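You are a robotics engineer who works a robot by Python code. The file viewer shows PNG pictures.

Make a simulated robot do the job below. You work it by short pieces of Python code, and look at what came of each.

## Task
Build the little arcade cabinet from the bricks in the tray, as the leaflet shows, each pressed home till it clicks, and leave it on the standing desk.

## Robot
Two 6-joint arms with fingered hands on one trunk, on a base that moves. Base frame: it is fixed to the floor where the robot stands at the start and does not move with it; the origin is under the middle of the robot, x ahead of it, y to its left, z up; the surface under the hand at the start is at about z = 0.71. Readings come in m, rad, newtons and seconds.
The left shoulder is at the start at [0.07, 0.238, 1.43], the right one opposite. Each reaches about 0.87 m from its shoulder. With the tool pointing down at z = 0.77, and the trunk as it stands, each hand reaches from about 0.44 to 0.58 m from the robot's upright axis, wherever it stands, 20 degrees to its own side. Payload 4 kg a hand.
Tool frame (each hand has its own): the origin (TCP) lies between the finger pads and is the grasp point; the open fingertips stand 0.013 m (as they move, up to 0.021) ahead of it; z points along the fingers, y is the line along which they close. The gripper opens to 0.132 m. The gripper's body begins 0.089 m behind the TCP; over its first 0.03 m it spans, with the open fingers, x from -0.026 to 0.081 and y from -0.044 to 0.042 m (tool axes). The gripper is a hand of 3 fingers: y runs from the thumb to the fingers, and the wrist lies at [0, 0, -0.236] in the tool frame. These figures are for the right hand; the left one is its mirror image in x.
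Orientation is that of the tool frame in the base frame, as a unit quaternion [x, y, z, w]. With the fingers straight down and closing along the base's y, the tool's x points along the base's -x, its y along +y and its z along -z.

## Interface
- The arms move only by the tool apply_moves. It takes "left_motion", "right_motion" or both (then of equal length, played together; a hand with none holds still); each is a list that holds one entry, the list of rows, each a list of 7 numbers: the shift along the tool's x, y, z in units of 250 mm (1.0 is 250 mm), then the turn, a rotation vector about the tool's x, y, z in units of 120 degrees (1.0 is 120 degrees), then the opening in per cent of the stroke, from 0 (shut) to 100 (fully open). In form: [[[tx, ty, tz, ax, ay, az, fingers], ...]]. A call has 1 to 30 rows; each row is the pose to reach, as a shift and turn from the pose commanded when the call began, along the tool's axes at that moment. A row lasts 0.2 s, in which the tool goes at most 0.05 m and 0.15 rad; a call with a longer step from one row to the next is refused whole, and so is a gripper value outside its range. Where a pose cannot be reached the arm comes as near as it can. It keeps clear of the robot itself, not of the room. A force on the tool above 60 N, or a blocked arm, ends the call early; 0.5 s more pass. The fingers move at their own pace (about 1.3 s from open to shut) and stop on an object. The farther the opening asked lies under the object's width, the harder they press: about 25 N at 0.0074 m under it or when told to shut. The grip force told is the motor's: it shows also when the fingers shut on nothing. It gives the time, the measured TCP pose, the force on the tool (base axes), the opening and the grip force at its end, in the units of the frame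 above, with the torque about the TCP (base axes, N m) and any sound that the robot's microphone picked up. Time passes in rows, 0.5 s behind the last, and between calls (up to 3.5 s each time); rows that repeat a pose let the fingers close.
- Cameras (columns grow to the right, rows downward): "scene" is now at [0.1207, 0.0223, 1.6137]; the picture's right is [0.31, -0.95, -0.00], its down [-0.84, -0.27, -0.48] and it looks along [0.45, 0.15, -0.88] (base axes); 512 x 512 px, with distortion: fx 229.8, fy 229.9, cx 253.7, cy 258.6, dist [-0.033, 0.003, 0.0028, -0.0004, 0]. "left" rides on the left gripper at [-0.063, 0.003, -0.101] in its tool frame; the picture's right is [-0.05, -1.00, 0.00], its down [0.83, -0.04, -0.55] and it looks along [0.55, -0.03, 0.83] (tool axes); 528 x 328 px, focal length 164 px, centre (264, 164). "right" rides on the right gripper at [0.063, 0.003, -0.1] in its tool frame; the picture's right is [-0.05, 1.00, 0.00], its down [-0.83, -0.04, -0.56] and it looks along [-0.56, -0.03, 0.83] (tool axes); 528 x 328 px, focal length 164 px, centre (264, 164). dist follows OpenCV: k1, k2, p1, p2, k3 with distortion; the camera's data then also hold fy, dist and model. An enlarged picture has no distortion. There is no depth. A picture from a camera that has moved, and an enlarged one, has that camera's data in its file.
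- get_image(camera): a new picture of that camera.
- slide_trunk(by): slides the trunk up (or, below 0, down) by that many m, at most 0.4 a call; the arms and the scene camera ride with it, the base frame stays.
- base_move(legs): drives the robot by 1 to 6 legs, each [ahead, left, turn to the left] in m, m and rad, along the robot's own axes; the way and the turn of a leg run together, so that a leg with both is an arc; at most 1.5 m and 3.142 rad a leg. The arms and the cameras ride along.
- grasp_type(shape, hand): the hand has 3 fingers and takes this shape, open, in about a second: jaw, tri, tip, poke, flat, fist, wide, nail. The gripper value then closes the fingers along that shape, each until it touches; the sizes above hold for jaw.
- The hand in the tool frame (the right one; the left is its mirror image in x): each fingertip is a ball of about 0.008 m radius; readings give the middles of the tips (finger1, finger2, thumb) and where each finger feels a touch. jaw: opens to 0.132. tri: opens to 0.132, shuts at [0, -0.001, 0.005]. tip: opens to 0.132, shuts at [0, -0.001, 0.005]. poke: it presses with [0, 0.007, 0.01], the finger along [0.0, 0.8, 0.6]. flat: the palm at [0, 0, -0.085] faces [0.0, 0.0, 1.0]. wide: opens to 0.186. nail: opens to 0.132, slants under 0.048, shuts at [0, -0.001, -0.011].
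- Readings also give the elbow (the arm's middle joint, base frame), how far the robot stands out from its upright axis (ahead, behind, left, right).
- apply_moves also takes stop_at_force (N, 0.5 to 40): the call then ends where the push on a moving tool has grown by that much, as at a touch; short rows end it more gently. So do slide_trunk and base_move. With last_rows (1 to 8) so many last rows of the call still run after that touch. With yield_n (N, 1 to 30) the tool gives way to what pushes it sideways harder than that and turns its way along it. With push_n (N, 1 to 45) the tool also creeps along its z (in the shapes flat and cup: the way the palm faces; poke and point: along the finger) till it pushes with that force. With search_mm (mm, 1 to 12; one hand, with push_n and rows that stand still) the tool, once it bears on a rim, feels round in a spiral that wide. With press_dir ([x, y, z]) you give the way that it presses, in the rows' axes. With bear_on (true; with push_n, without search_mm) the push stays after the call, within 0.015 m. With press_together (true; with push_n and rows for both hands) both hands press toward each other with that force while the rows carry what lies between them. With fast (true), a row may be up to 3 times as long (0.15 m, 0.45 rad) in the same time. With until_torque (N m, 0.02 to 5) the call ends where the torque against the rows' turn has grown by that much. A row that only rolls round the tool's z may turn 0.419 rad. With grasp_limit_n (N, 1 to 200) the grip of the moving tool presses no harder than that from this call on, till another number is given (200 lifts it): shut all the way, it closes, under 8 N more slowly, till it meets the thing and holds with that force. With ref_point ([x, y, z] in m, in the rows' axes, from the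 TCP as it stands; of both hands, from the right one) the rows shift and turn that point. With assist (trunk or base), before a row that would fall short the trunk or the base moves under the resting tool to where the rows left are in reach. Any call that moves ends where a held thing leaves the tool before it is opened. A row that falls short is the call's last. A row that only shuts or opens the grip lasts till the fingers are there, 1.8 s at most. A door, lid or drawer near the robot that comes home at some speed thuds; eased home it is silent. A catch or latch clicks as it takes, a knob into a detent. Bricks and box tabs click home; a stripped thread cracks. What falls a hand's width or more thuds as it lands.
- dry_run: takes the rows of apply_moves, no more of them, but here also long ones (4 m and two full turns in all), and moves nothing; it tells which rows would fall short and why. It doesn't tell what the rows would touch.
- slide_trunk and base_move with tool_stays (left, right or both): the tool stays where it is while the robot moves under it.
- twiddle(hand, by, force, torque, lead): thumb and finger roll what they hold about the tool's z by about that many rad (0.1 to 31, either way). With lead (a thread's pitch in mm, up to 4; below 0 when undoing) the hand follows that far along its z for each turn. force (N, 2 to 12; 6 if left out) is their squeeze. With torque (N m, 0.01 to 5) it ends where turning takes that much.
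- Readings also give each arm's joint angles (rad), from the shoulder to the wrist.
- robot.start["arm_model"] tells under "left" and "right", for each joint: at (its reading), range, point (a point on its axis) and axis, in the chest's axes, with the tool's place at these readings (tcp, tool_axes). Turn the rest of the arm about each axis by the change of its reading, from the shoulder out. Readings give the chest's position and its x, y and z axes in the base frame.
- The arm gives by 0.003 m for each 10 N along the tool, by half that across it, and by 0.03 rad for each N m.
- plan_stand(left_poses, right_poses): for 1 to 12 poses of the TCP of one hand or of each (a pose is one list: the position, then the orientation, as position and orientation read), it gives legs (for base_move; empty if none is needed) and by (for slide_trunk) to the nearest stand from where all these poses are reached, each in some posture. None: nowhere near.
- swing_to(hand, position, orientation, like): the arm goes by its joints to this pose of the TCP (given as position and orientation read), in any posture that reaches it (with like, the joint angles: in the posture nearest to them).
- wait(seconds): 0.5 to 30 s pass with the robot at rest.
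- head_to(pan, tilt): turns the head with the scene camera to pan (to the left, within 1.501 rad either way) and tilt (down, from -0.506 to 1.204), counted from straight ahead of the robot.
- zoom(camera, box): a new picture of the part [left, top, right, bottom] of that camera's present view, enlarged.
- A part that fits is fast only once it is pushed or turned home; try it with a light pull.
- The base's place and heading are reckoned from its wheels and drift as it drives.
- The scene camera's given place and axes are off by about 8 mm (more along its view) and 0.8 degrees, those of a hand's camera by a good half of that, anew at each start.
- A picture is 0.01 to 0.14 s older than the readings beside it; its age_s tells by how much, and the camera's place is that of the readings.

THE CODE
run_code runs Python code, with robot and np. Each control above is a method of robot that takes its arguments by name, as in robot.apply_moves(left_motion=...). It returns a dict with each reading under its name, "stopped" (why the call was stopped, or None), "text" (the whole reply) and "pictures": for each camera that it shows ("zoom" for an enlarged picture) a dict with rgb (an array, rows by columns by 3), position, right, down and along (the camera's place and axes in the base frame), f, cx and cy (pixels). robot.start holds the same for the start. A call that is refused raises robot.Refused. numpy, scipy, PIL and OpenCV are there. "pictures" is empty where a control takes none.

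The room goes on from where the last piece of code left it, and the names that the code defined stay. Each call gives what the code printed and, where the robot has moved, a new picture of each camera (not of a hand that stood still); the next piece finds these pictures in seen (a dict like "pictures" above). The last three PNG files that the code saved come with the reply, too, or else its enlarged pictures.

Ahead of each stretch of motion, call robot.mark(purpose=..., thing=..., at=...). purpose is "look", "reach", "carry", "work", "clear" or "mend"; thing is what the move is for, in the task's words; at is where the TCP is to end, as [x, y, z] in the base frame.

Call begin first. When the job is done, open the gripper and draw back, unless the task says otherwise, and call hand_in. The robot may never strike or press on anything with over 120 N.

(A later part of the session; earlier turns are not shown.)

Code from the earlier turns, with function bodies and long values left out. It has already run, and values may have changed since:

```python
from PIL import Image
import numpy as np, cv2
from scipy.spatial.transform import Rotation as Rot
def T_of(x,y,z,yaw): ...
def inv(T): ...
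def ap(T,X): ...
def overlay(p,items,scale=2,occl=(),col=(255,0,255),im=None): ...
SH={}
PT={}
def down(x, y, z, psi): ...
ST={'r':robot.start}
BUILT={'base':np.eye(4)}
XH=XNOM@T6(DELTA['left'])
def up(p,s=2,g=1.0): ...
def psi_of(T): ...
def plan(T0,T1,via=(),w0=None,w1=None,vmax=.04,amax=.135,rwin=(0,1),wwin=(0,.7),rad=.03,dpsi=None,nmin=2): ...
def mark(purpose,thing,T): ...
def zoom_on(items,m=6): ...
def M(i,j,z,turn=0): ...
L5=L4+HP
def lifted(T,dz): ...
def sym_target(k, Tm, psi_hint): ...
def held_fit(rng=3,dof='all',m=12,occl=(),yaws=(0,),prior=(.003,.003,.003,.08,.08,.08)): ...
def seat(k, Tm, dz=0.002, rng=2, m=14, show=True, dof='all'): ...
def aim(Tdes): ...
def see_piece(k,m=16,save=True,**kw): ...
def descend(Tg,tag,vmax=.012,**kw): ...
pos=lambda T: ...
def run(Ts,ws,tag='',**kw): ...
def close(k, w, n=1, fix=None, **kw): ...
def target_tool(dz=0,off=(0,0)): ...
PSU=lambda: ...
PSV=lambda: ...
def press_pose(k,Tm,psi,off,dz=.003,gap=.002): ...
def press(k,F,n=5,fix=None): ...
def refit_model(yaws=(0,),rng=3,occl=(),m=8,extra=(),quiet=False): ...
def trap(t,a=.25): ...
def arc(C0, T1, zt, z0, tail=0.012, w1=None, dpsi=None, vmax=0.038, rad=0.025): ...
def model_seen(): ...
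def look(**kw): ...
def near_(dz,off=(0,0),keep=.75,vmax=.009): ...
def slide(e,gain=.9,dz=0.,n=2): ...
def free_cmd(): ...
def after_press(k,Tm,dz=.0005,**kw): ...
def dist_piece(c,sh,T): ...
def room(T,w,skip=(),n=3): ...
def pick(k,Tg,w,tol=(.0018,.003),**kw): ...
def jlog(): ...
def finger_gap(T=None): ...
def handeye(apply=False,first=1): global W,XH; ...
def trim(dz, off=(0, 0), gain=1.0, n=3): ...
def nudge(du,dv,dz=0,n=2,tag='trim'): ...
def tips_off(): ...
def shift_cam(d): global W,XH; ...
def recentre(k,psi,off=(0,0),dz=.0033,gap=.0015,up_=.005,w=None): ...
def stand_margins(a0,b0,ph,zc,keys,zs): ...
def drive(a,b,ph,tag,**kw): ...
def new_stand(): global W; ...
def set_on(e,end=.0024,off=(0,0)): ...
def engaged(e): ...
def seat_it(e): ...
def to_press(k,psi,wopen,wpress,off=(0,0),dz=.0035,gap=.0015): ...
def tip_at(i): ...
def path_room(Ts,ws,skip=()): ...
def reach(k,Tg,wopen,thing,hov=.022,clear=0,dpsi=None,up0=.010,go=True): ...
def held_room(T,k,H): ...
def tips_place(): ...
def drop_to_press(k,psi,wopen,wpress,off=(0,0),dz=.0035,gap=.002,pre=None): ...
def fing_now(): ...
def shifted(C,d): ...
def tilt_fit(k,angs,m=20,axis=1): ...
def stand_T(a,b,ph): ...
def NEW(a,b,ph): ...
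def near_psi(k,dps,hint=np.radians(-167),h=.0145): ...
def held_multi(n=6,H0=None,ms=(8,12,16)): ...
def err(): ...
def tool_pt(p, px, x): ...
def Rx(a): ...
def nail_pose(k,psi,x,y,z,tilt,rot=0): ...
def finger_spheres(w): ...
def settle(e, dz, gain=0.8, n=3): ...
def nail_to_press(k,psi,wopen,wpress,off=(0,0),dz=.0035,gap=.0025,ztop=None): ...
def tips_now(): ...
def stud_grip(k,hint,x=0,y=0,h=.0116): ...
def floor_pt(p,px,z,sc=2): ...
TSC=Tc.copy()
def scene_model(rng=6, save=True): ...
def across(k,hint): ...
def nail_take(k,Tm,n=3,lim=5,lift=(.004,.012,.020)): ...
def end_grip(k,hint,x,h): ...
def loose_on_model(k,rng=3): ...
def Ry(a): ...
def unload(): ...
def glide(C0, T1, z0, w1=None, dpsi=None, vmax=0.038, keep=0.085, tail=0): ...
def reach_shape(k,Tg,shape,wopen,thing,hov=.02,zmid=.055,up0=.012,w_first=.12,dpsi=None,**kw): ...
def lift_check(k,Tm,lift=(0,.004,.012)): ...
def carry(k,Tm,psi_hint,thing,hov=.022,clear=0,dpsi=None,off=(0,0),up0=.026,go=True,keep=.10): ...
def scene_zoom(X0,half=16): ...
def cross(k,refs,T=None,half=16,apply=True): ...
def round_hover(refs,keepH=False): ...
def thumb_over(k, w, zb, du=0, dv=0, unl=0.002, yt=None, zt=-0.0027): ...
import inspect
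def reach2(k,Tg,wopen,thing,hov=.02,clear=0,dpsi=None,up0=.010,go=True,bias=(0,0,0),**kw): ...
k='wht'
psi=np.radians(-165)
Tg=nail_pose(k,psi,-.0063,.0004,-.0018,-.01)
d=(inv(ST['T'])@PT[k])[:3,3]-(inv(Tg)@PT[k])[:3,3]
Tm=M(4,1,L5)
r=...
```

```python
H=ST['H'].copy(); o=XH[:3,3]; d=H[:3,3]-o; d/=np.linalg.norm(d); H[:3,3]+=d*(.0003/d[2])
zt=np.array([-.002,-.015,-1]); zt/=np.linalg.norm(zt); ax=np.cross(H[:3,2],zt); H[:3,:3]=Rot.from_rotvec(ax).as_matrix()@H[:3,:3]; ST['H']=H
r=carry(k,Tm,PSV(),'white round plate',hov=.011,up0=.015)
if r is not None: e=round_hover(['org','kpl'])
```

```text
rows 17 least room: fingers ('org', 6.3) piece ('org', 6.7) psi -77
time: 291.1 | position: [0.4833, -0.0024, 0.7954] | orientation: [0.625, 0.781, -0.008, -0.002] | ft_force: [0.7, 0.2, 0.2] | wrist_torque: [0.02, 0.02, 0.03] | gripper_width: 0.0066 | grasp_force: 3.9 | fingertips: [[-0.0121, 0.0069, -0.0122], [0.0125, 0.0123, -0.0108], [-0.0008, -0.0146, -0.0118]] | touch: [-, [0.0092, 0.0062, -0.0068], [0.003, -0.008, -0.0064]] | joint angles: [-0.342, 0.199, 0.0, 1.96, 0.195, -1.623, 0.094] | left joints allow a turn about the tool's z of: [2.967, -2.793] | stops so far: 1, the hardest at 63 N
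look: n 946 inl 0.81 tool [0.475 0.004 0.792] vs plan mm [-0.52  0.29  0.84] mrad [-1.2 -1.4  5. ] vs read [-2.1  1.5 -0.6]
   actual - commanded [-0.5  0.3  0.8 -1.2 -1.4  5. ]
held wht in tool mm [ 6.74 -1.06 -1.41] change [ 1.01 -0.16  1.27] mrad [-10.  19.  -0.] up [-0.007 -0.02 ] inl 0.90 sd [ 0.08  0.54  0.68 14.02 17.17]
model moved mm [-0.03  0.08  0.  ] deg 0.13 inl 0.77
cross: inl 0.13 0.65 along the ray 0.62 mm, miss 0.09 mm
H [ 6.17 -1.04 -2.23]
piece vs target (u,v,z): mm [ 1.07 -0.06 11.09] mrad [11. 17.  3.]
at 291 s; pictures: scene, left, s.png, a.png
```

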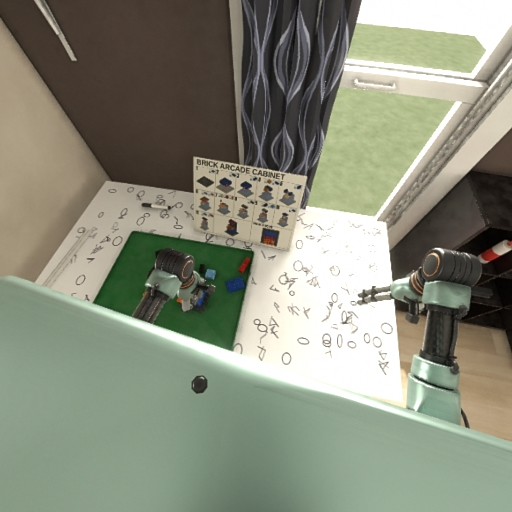

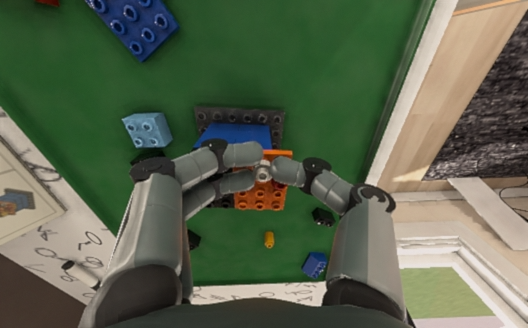

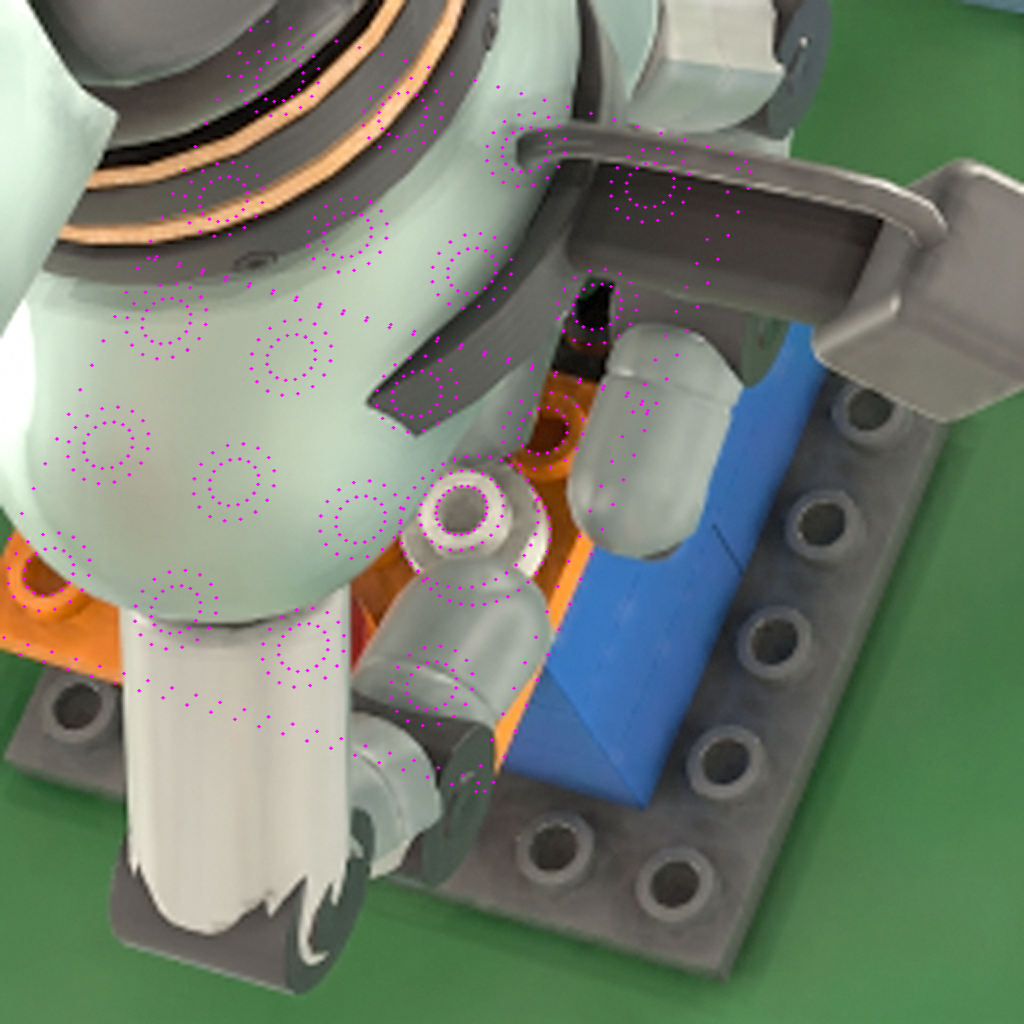

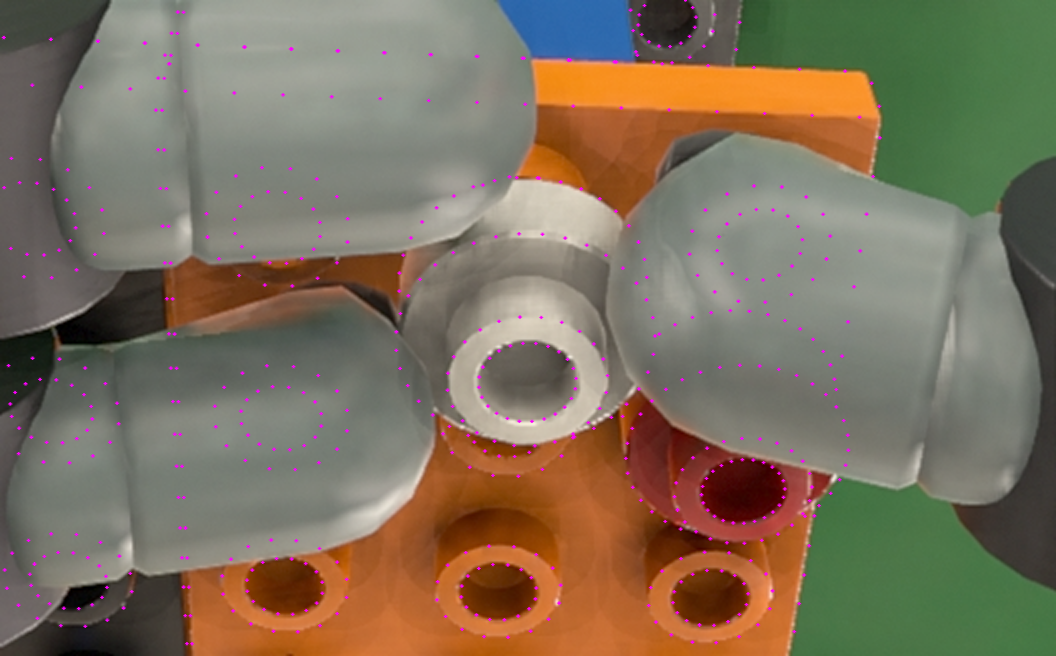

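```python
e[3:]=0
r=settle(e,.0054,.85); e=round_hover(['org','kpl'])
```

```text
time: 292.0 | position: [0.4813, 0.0001, 0.7898] | orientation: [0.625, 0.78, -0.008, -0.002] | ft_force: [0.2, 0.0, 0.2] | wrist_torque: [-0.01, 0.01, -0.01] | gripper_width: 0.0066 | grasp_force: 3.6 | fingertips: [[-0.0121, 0.0069, -0.0122], [0.0125, 0.0123, -0.0108], [-0.0008, -0.0146, -0.0118]] | touch: [-, [0.0092, 0.0058, -0.0068], [0.0033, -0.0091, -0.0057]] | joint angles: [-0.34, 0.202, 0.0, 1.941, 0.199, -1.606, 0.089] | left joints allow a turn about the tool's z of: [2.967, -2.793] | stops so far: 1, the hardest at 63 N
look: n 932 inl 0.84 tool [0.474 0.005 0.786] vs plan mm [-0.66  1.21  0.96] mrad [-1.1 -1.4  3.4] vs read [-1.1  1.4 -0.9]
   actual - commanded [-0.7  1.2  1.  -1.1 -1.4  3.4]
held wht in tool mm [ 6.74 -1.05 -1.43] change [ 0.57 -0.01  0.81] mrad [-1.  2. -0.] up [-0.008 -0.022] inl 0.90 sd [ 0.09  0.53  0.69 14.58 17.58]
model moved mm [0.01 0.02 0.  ] deg 0.02 inl 0.78
cross: inl 0.12 0.61 along the ray -0.05 mm, miss 0.11 mm
H [ 6.15 -1.02 -2.28]
piece vs target (u,v,z): mm [-0.73  0.06  5.58] mrad [13. 20.  1.]
at 292 s; pictures: scene, left, s.png, a.png
```

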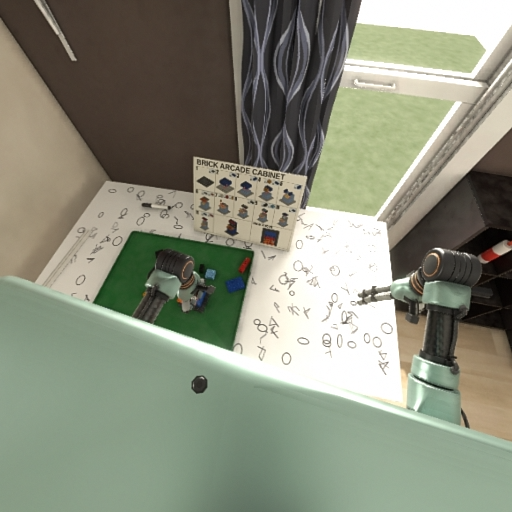

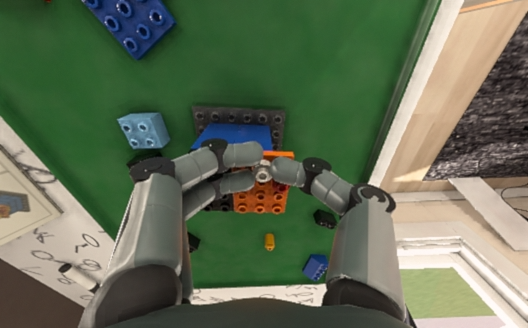

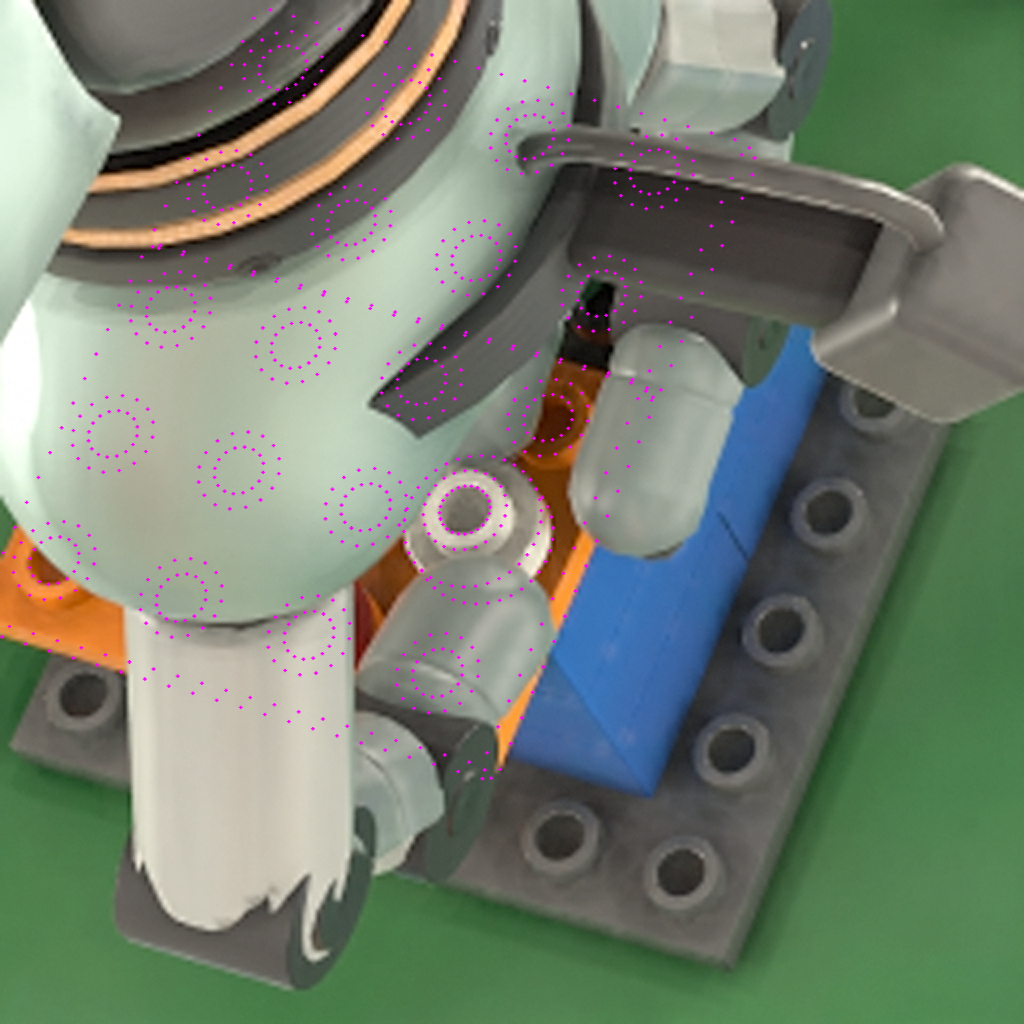

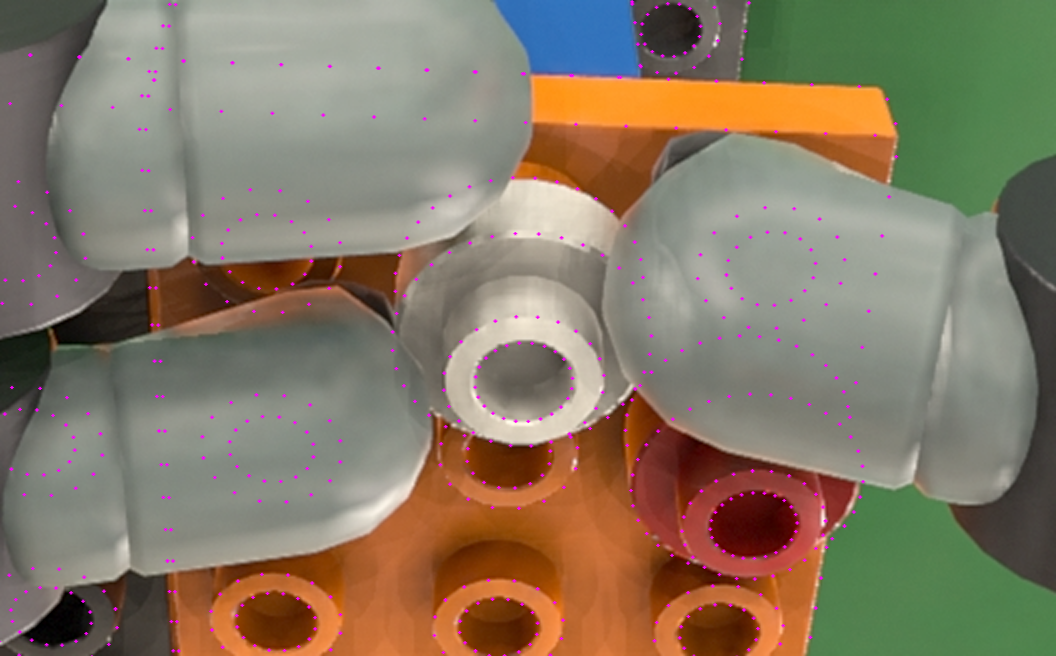

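```python
e[3:]=0
r=settle(e,.0032,.9); e=round_hover(['org','kpl'])
```

```text
time: 293.0 | position: [0.4829, -0.0015, 0.7863] | orientation: [0.625, 0.78, -0.008, -0.002] | ft_force: [0.1, 1.1, 0.3] | wrist_torque: [0.03, -0.02, 0.0] | gripper_width: 0.0066 | grasp_force: 3.8 | fingertips: [[-0.0121, 0.0069, -0.0122], [0.0125, 0.0123, -0.0108], [-0.0008, -0.0146, -0.0118]] | touch: [-, [0.0091, 0.0079, -0.005], [0.0049, -0.0087, -0.0057]] | joint angles: [-0.339, 0.197, 0.0, 1.934, 0.194, -1.6, 0.087] | left joints allow a turn about the tool's z of: [2.967, -2.793] | stops so far: 1, the hardest at 63 N
look: n 913 inl 0.81 tool [0.475 0.005 0.784] vs plan mm [-0.49  1.14  1.35] mrad [-0.1 -2.5  4.7] vs read [-1.6  1.5 -0.2]
   actual - commanded [-0.5  1.1  1.3 -0.1 -2.5  4.7]
held wht in tool mm [ 6.65 -1.04 -1.51] change [ 0.51 -0.01  0.77] mrad [ -1. -30.   1.] up [-0.016  0.006] inl 0.88 sd [ 0.09  0.55  0.72 14.9  18.3 ]
model moved mm [0.03 0.04 0.  ] deg 0.10 inl 0.78
cross: inl 0.11 0.60 along the ray -3.09 mm, miss 1.52 mm
H [ 6.13 -1.01 -2.27]
piece vs target (u,v,z): mm [0.05 0.09 3.57] mrad [ 15. -10.   0.]
at 293 s; pictures: scene, s.png, a.png
```

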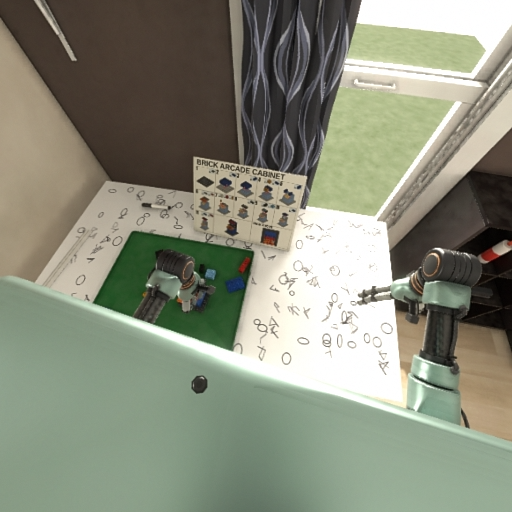

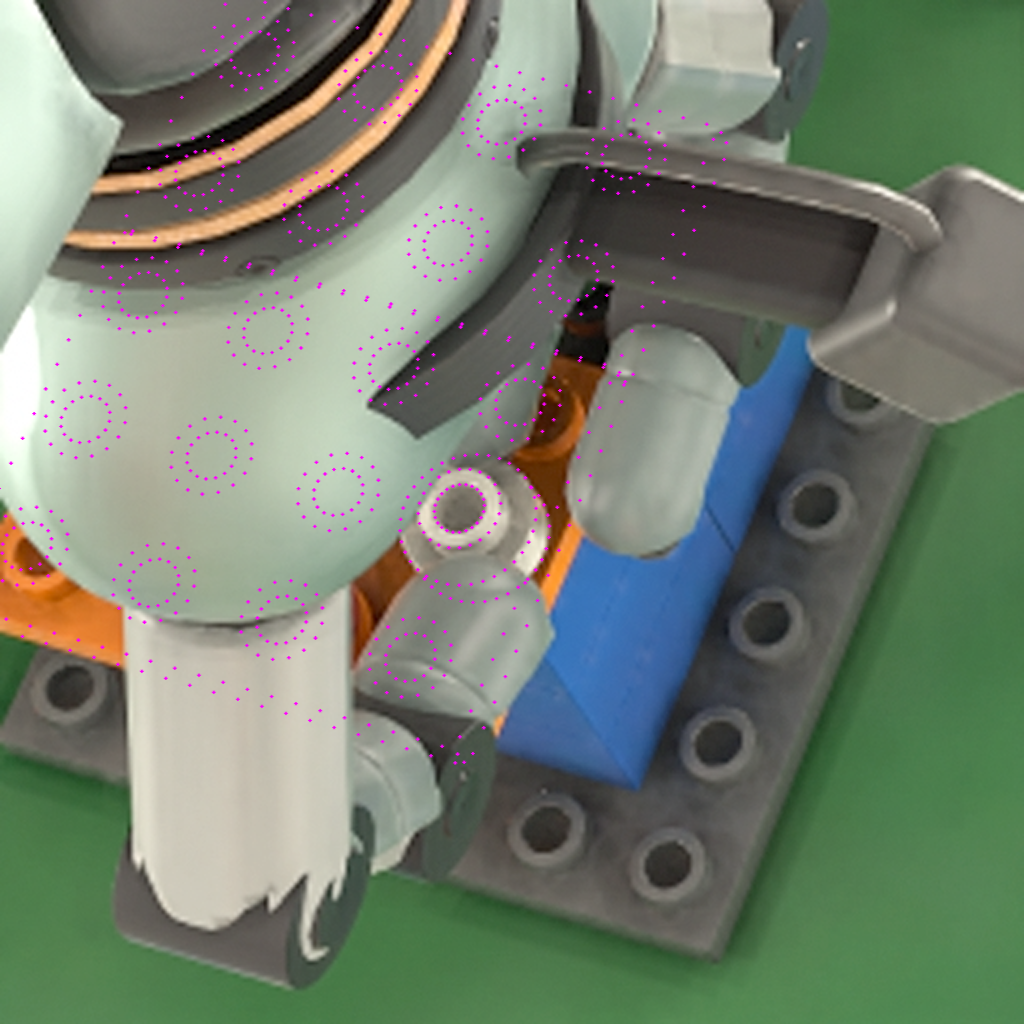

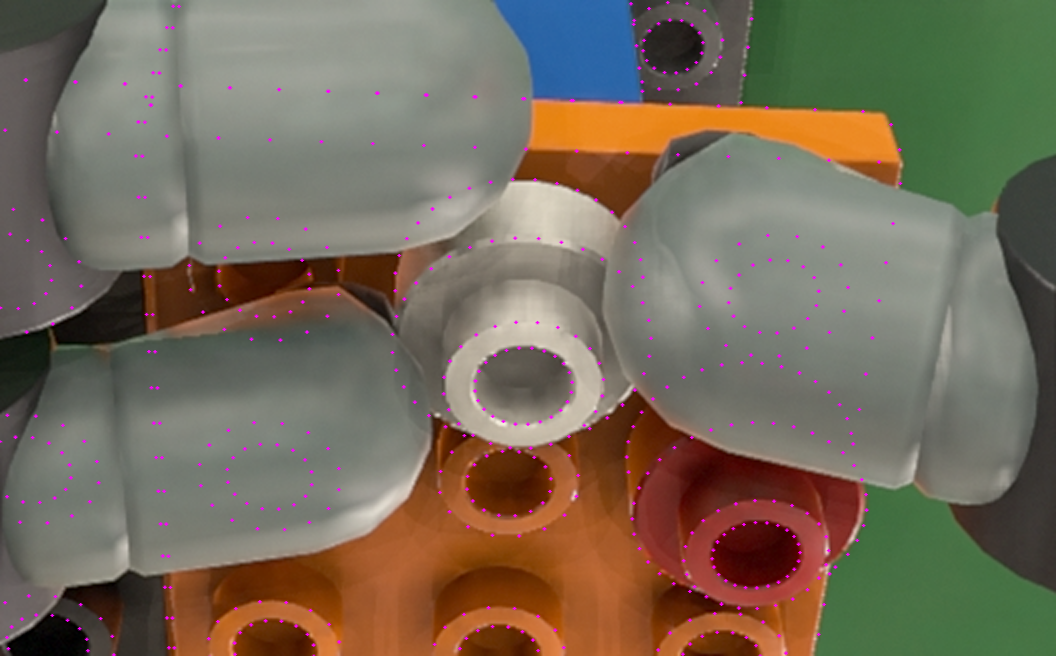

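```python
def thumb_over(k,w,zb,du=0,dv=0,unl=.002,yt=None,zt=-.0027):
    # lets go, rises, and puts the thumb's underside zb over the place's level
    C0=lifted(ST['C'],unl); ST['D'][2]-=unl*1000; ST['D'][3:]*=.5; Tt=PT['base']@T_of(du,dv,0,0)@ST['Tm']; yt=w/2+.009 if yt is None else yt
    A=aim(down(*Tt[:2,3],Tt[2,3]+zb+zt,psi_of(ST['T']))@T_of(0,yt,0,0))
    T2,_=plan(C0,A,via=[[*C0[:2,3],A[2,3]+.002],[*A[:2,3],A[2,3]+.002]],vmax=.008,rad=.004,rwin=(.3,1))
    pre=([C0],[ST['w']]) if unl>0 else ([],[])
    mark('work',ST['thing'],lifted(A,-.005)); r=run(pre[0]+[C0]+T2,pre[1]+[w]+[w]*len(T2),'to press '+k,grasp_limit_n=200); ST['held']=None; return r
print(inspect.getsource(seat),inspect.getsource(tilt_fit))
r=thumb_over(k,.024,.017,unl=0)
T,e=after_press(k,ST['Tm'],dz=.0034,dof='xyzt')
```

```text
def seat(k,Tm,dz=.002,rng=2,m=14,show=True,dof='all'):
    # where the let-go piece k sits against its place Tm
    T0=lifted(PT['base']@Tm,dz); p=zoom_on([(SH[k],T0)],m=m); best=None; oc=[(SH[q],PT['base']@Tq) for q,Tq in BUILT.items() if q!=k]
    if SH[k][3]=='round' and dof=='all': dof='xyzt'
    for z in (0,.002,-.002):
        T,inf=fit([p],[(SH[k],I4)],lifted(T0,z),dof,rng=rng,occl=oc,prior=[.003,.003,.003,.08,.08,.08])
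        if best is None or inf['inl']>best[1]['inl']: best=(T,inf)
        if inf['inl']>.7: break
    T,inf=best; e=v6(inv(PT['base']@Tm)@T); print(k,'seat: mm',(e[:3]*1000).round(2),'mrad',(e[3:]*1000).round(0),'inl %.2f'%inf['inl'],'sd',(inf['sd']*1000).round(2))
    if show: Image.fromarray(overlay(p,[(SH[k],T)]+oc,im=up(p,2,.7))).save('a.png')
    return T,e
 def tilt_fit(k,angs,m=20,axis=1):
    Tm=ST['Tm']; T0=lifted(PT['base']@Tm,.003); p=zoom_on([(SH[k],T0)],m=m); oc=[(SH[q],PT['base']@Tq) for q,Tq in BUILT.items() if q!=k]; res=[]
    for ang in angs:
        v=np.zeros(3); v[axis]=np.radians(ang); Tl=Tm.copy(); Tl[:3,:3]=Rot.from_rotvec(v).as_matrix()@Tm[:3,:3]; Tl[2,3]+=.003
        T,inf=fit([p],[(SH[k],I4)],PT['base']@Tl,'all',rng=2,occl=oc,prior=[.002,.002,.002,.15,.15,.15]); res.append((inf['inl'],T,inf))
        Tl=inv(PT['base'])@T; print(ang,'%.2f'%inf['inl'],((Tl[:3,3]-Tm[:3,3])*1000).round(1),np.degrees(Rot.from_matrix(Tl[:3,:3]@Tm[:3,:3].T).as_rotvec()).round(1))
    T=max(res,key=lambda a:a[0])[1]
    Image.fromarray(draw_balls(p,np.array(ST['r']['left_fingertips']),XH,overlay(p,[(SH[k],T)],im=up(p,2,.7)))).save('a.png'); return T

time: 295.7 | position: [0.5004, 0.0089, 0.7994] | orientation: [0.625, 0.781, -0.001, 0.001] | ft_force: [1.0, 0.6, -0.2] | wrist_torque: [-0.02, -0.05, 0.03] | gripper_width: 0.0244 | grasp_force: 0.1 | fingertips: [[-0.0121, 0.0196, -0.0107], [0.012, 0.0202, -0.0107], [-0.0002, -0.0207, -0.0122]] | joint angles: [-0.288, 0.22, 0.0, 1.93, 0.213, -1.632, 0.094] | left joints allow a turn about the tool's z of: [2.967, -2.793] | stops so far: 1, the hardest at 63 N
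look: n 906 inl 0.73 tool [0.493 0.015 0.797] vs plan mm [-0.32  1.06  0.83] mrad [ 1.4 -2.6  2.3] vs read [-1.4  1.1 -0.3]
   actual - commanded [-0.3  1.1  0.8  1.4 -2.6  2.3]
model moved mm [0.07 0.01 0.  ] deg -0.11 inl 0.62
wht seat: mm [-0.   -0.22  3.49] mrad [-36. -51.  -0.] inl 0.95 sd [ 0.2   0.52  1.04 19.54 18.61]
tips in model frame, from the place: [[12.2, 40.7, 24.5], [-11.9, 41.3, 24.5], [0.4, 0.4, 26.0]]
at 296 s; pictures: scene, left, a.png
```

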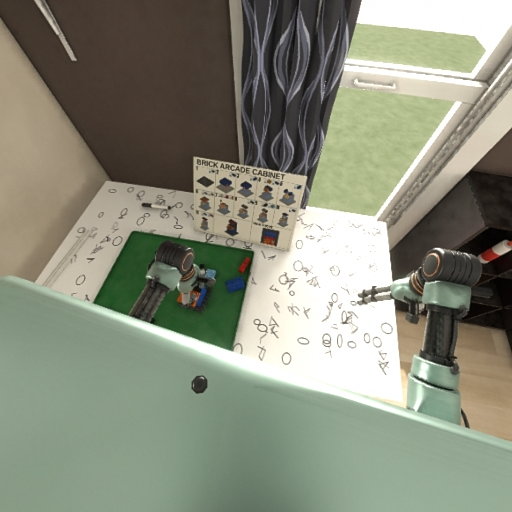

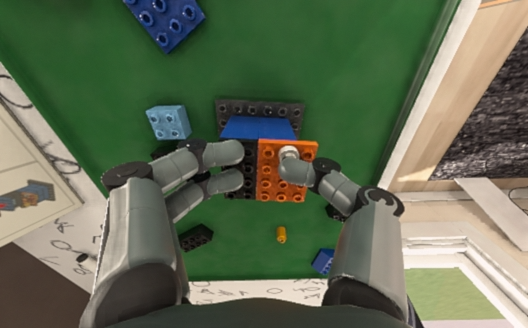

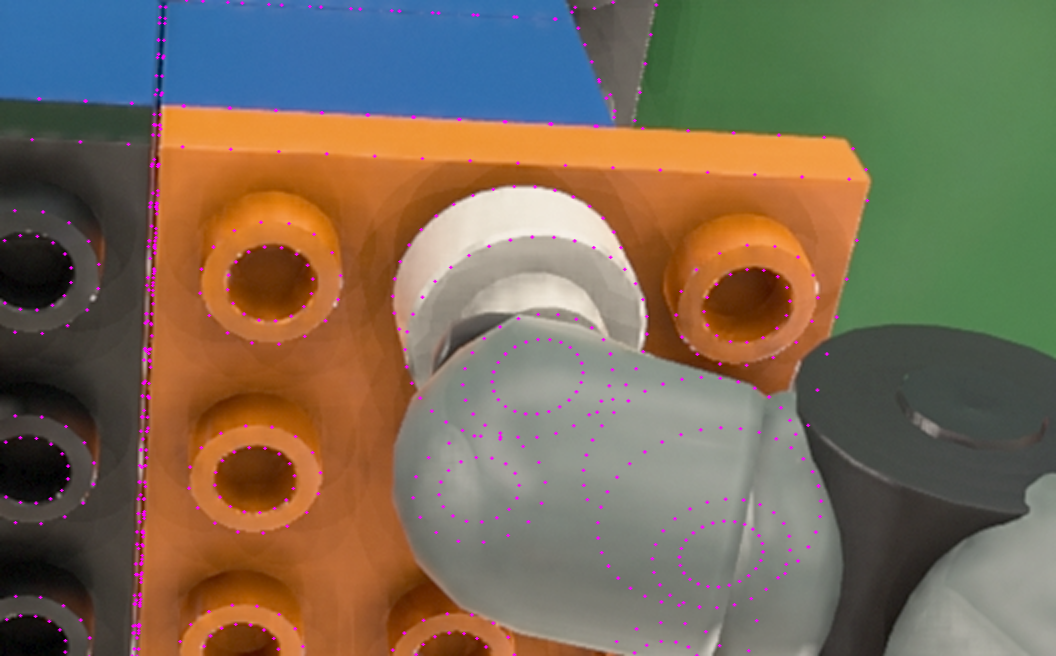

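```python
r=press(k,10,n=5); print(r.get('sounds'),[l for l in r['text'].split('\n') if 'click' in l or 'sound' in l])
T,e=after_press(k,ST['Tm'],dz=.0005,dof='xyzt')
```

```text
time: 296.9 | position: [0.5006, 0.009, 0.7911] | orientation: [0.626, 0.78, -0.001, 0.001] | ft_force: [-1.3, -0.4, 7.8] | mean force: [0.18, -0.23, 2.87] | wrist_torque: [-0.04, 0.14, -0.02] | gripper_width: 0.0246 | grasp_force: 0.0 | fingertips: [[-0.0121, 0.0196, -0.0107], [0.012, 0.0202, -0.0107], [-0.0003, -0.0203, -0.0127]] | touch: [-, -, [-0.0005, -0.02, -0.0046]] | joint angles: [-0.288, 0.213, 0.0, 1.904, 0.208, -1.609, 0.087] | left joints allow a turn about the tool's z of: [2.967, -2.793] | heard: click | stops so far: 1, the hardest at 63 N
None ['heard: click']
look: n 876 inl 0.75 tool [0.493 0.015 0.789] vs plan mm [-1.2   1.9   0.76] mrad [ 3.4 -0.4  3.3] vs read [-1.4  1.5 -0.8]
   actual - commanded [-0.9  1.4  3.4  3.7 -0.   2.9]
model moved mm [0.02 0.03 0.  ] deg 0.01 inl 0.62
wht seat: mm [ 0.   -0.21  0.37] mrad [-34.  -2.   0.] inl 0.94 sd [ 0.28  0.76  1.47 22.48 18.44]
tips in model frame, from the place: [[12.5, 40.5, 16.8], [-11.6, 41.0, 16.9], [0.8, 0.5, 18.8]]
at 297 s; pictures: scene, left, a.png
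```

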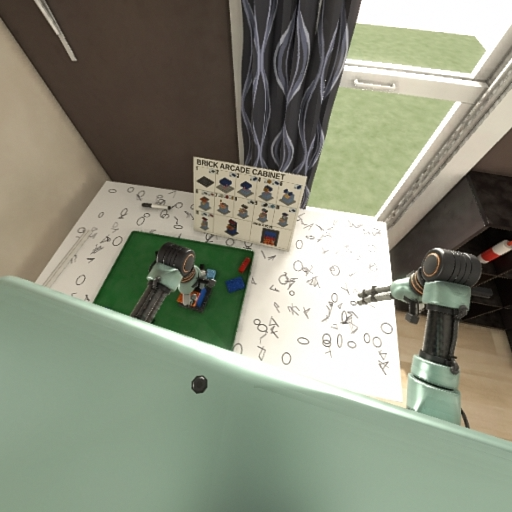

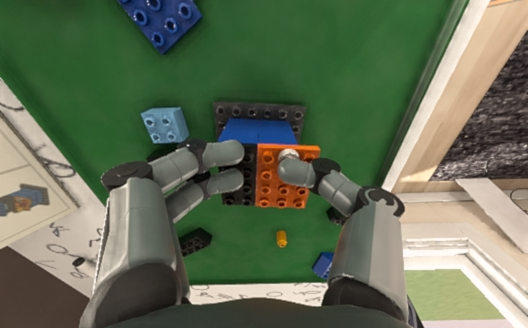

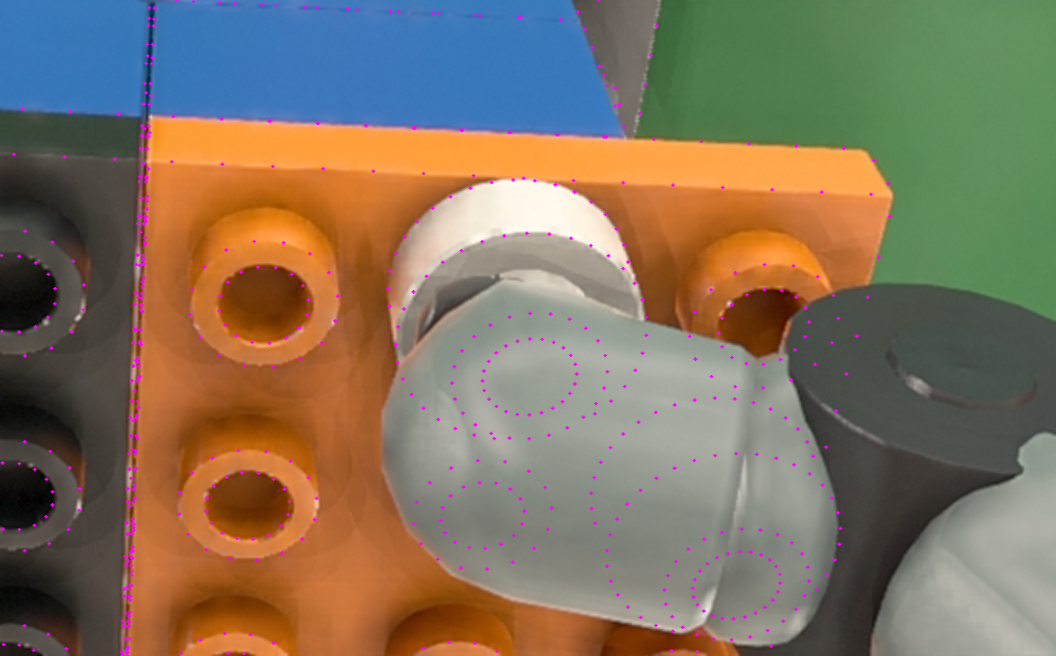

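```python
BUILT['wht']=ST['Tm'].copy()
k='yrd'; psi=np.radians(-150)
def rgrip(k,psi,h,y=-.0026): return down(*PT[k][:2,3],PT[k][2,3]+h+.0047,psi)@T_of(0,y,0,0)
Tg=rgrip(k,psi,.0155)
sh0=ST['shape']; ST['shape']='tip'; print(room(Tg,.03,skip=(k,)),room(lifted(Tg,.028),.132),SH[k]); ST['shape']=sh0
r=reach_shape(k,Tg,'tip',.030,'yellow round brick',hov=.016,zmid=.06)
see_piece(k,m=16); print('want',((inv(lifted(Tg,.016))@PT[k])[:3,3]*1000).round(2), ST['D'])
```

```text
[('k1', np.float64(61.6)), ('rim', np.float64(116.6))] [('slp', np.float64(59.1)), ('c1', np.float64(60.8)), ('yrd', np.float64(60.8))] (1, 1, 0.0192, 'round')
rows 5 13 least room ('kpl', 6.5) [('c1', np.float64(59.1))]
time: 303.5 | position: [0.4112, 0.1983, 0.7508] | orientation: [0.967, 0.256, 0.001, 0.0] | ft_force: [0.0, 0.4, -0.1] | wrist_torque: [-0.02, -0.02, 0.01] | gripper_width: 0.0454 | grasp_force: 0.1 | fingertips: [[-0.0124, 0.0251, 0.0047], [0.012, 0.0251, 0.0059], [0.0001, -0.0382, 0.0053]] | joint angles: [-0.452, 0.817, 0.0, 1.574, 0.813, -1.117, -1.25] | left joints allow a turn about the tool's z of: [1.745, -4.189] | stops so far: 1, the hardest at 63 N
look: n 669 inl 0.82 tool [0.403 0.205 0.749] vs plan mm [-1.29  2.85 -0.24] mrad [ 1.7 -2.9  2.5] vs read [-1.1  2.1  0.6]
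   actual - commanded [-1.3  2.8 -0.2  1.7 -2.9  2.5]
yrd moved mm [-0.15 -0.09  0.  ] deg 0.00 inl 0.94
   in tool mm [-0.21  3.63 35.96]
want [-0.17  2.6  36.2 ] [-1.294  2.845 -0.241  1.691 -2.922  2.487]
at 304 s; pictures: scene, left, a.png
```

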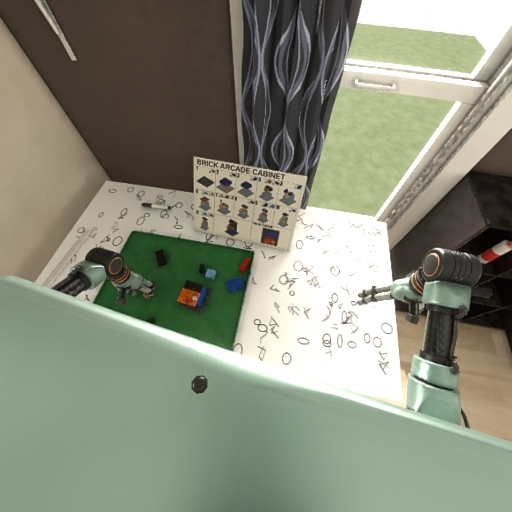

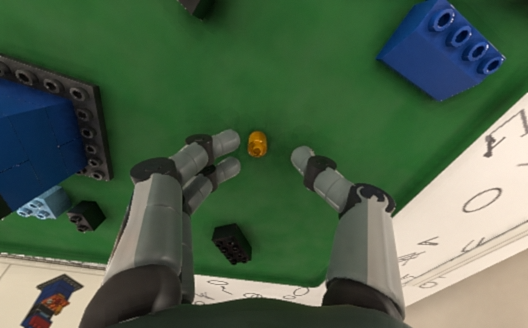

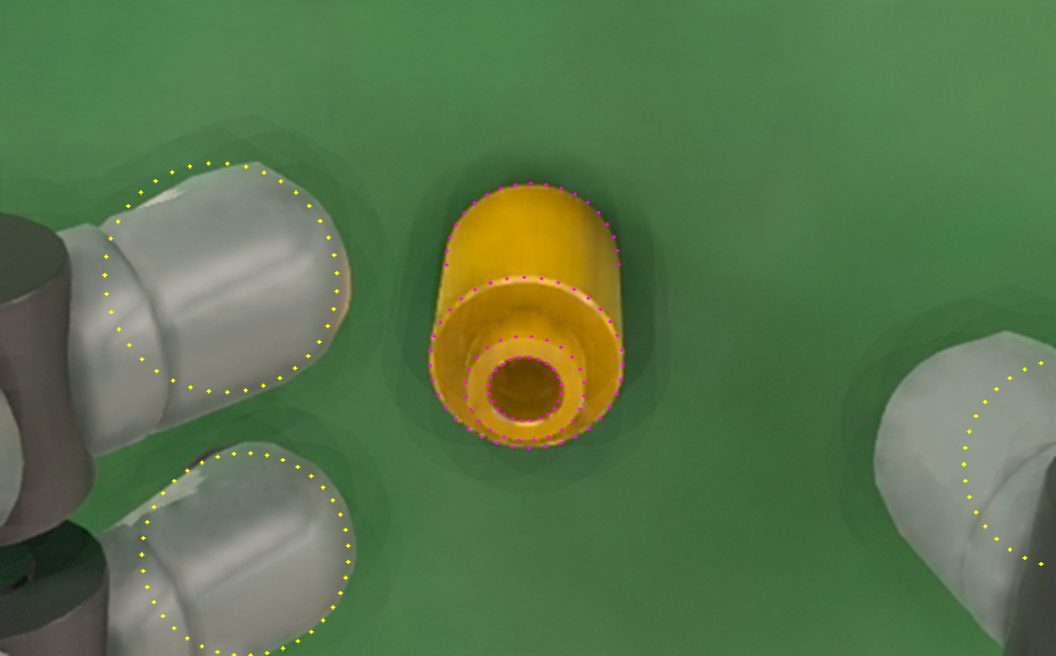

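```python
Tg=rgrip(k,psi,.0155); ST['Tg']=Tg
Ts,ws=plan(ST['C'],aim(Tg),w1=.020,vmax=.008,wwin=(0,.8)); r=run(Ts,ws,'down '+k)
see_piece(k); d=(inv(ST['T'])@PT[k])[:3,3]-(inv(Tg)@PT[k])[:3,3]; print(d*1000)
```

```text
time: 304.6 | position: [0.4122, 0.1981, 0.7347] | orientation: [0.967, 0.256, -0.003, 0.002] | ft_force: [-0.7, -0.2, 0.6] | wrist_torque: [0.01, -0.02, 0.01] | gripper_width: 0.0218 | grasp_force: 0.1 | fingertips: [[-0.0116, 0.0165, 0.0042], [0.0118, 0.016, 0.0036], [0.0002, -0.0173, 0.0031]] | joint angles: [-0.407, 0.757, 0.0, 1.513, 0.778, -1.129, -1.299] | left joints allow a turn about the tool's z of: [1.571, -4.189] | stops so far: 1, the hardest at 63 N
look: n 553 inl 0.84 tool [0.405 0.202 0.733] vs plan mm [0.12 1.43 0.08] mrad [-3.2  3.4  4. ] vs read [-0.7  0.8  0.8]
   actual - commanded [ 0.1  1.4  0.1 -3.2  3.4  4. ]
yrd moved mm [-0.05 -0.04  0.  ] deg 0.00 inl 0.95
   in tool mm [-0.42  0.66 20.53]
[-0.356 -1.955  0.328]
at 305 s; pictures: scene, left, a.png
```

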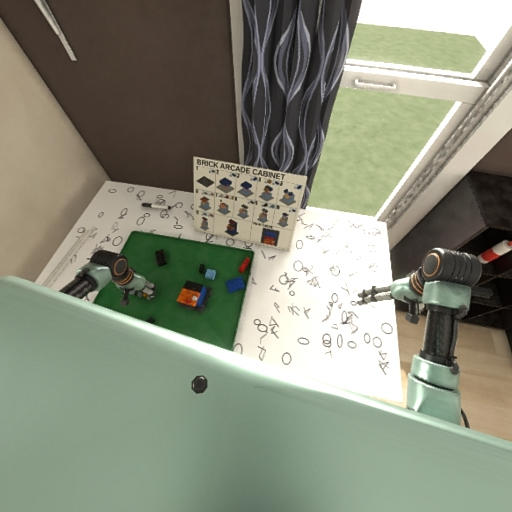

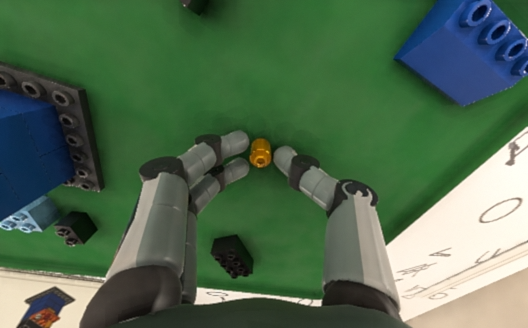

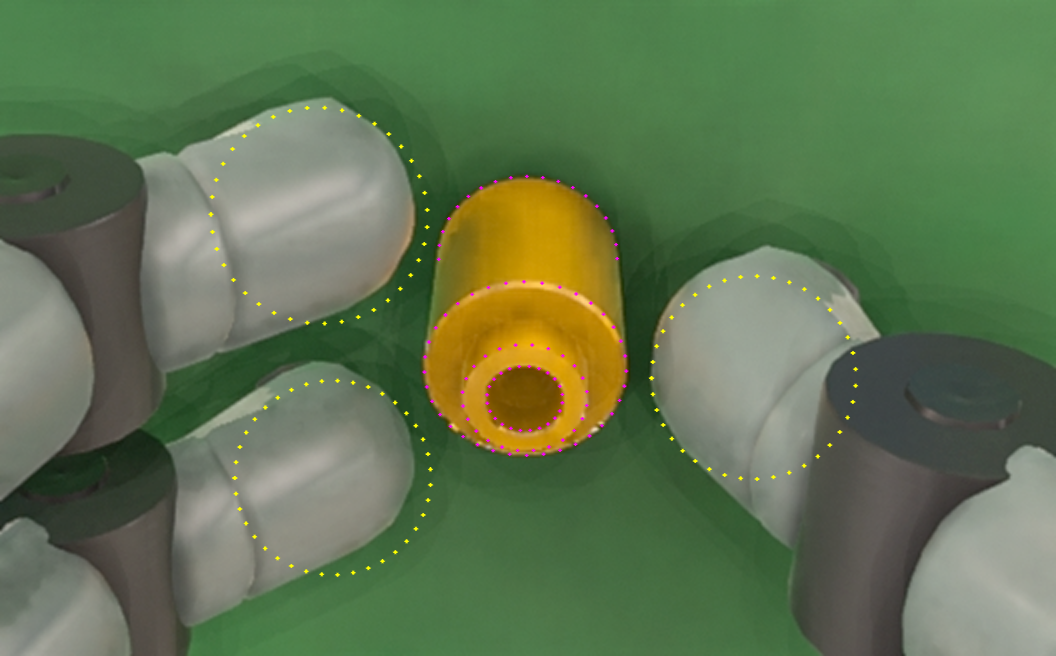

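```python
Tg=rgrip(k,psi,.0155)
r=close(k,0.,n=2,fix=Tg); print((ap(inv(ST['H']),np.array(r['left_fingertips']))*1000).round(1))
```

```text
time: 306.1 | position: [0.4113, 0.2005, 0.7348] | orientation: [0.966, 0.257, -0.001, 0.001] | ft_force: [0.0, -0.4, -0.6] | mean force: [-0.32, -0.32, 0.39] | wrist_torque: [0.01, -0.02, -0.03] | gripper_width: 0.0054 | grasp_force: 18.7 | fingertips: [[-0.0116, 0.0075, 0.0039], [0.0121, 0.0121, 0.005], [-0.0008, -0.0096, 0.0041]] | touch: [[-0.0072, 0.0059, 0.006], [0.0074, 0.008, 0.0047], [0.0011, -0.0041, 0.0043]] | joint angles: [-0.419, 0.764, 0.0, 1.517, 0.784, -1.112, -1.297] | left joints allow a turn about the tool's z of: [1.571, -4.189] | stops so far: 1, the hardest at 63 N
look: n 442 inl 0.83 tool [0.402 0.204 0.733] vs plan mm [-0.83  0.5   0.18] mrad [-1.8  0.6  1.4] vs read [-1.4  0.9  0.5]
   actual - commanded [-0.7  1.9  0.3 -5.   3.9  5.4]
held yrd in tool mm [ 0.9   3.59 20.53] change [0.41 0.17 0.15] mrad [ 57. -12.  -0.] up [ 0.039 -0.043] inl 0.89 sd [ 0.51  1.96  3.07 37.23 40.39]
[[  5.5 -11.8  16.7]
 [  5.2  12.3  16.1]
 [-13.4  -4.7  15.6]]
at 306 s; pictures: scene, left, a.png
```

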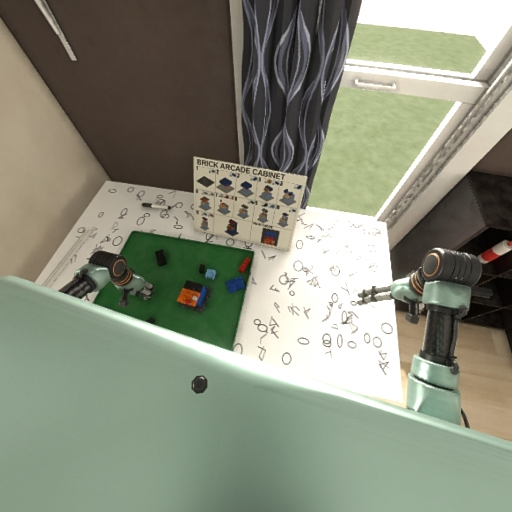

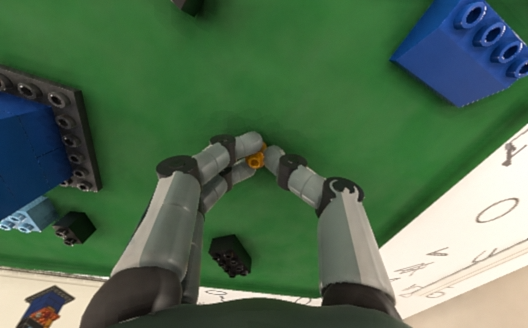

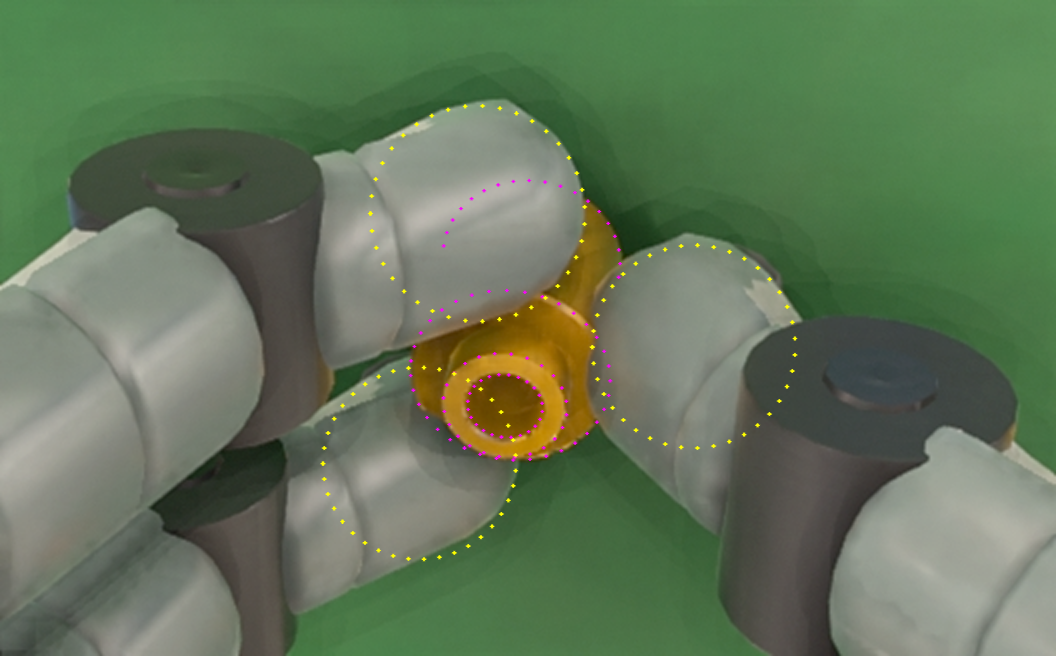

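```python
f=look(log=False); print('tool',ST['T'][:3,3])
T,inf,p=held_fit(rng=2,m=8)
p=held_multi(n=6,ms=(4,8,12)); T=ST['T']@ST['H']; print((ST['H'][:3,3]*1000).round(2),ST['H'][:3,2],'world',((T[:3,3]-PT[k][:3,3])*1000).round(2),T[:3,2])
p=zoom_on([(SH[k],T)],m=4); Image.fromarray(overlay(p,[(SH[k],T)],im=up(p,2,.6))).save('a.png'); Image.fromarray(up(p,2,.6)).save('b.png')
s=scene_zoom(T[:3,3],12); Image.fromarray(overlay(s,[(SH[k],TSC@T)],im=up(s,2,.75))).save('s.png')
```

```text
look: n 442 inl 0.83 tool [0.402 0.204 0.733] vs plan mm [ 0. -0. -0.] mrad [-0.  0.  0.] vs read [-1.4  0.9  0.5]
   actual - commanded [-0.7  1.9  0.3 -5.   4.   5.4]
tool [0.402 0.204 0.733]
held yrd in tool mm [ 0.92  3.48 20.72] change [ 0.02 -0.11  0.19] mrad [ 4. -3. -0.] up [ 0.044 -0.045] inl 0.85 sd [ 0.35  2.02  3.08 13.7  21.3 ]
[[ -1.1   3.5  -5.1   5.9  29.4   0.  928.6]
 [  0.   -0.1   0.2   2.    0.1  -0.  964.3]
 [ -0.4   1.   -1.5  -2.8   7.1  -0.  928.6]
 [  0.   -0.1   0.3   2.1  -0.3  -0.  892.9]
 [ -1.2   3.6  -5.2   5.7  29.8  -0.  928.6]
 [ -0.4   1.   -1.5  -2.8   7.1   0.  928.6]]
[ 1.94  3.24 22.24] [ 0.01   0.069 -0.998] world [ 1.16  0.88 -1.87] [ 0.044 -0.052  0.998]
at 306 s; pictures: a.png, b.png, s.png
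```

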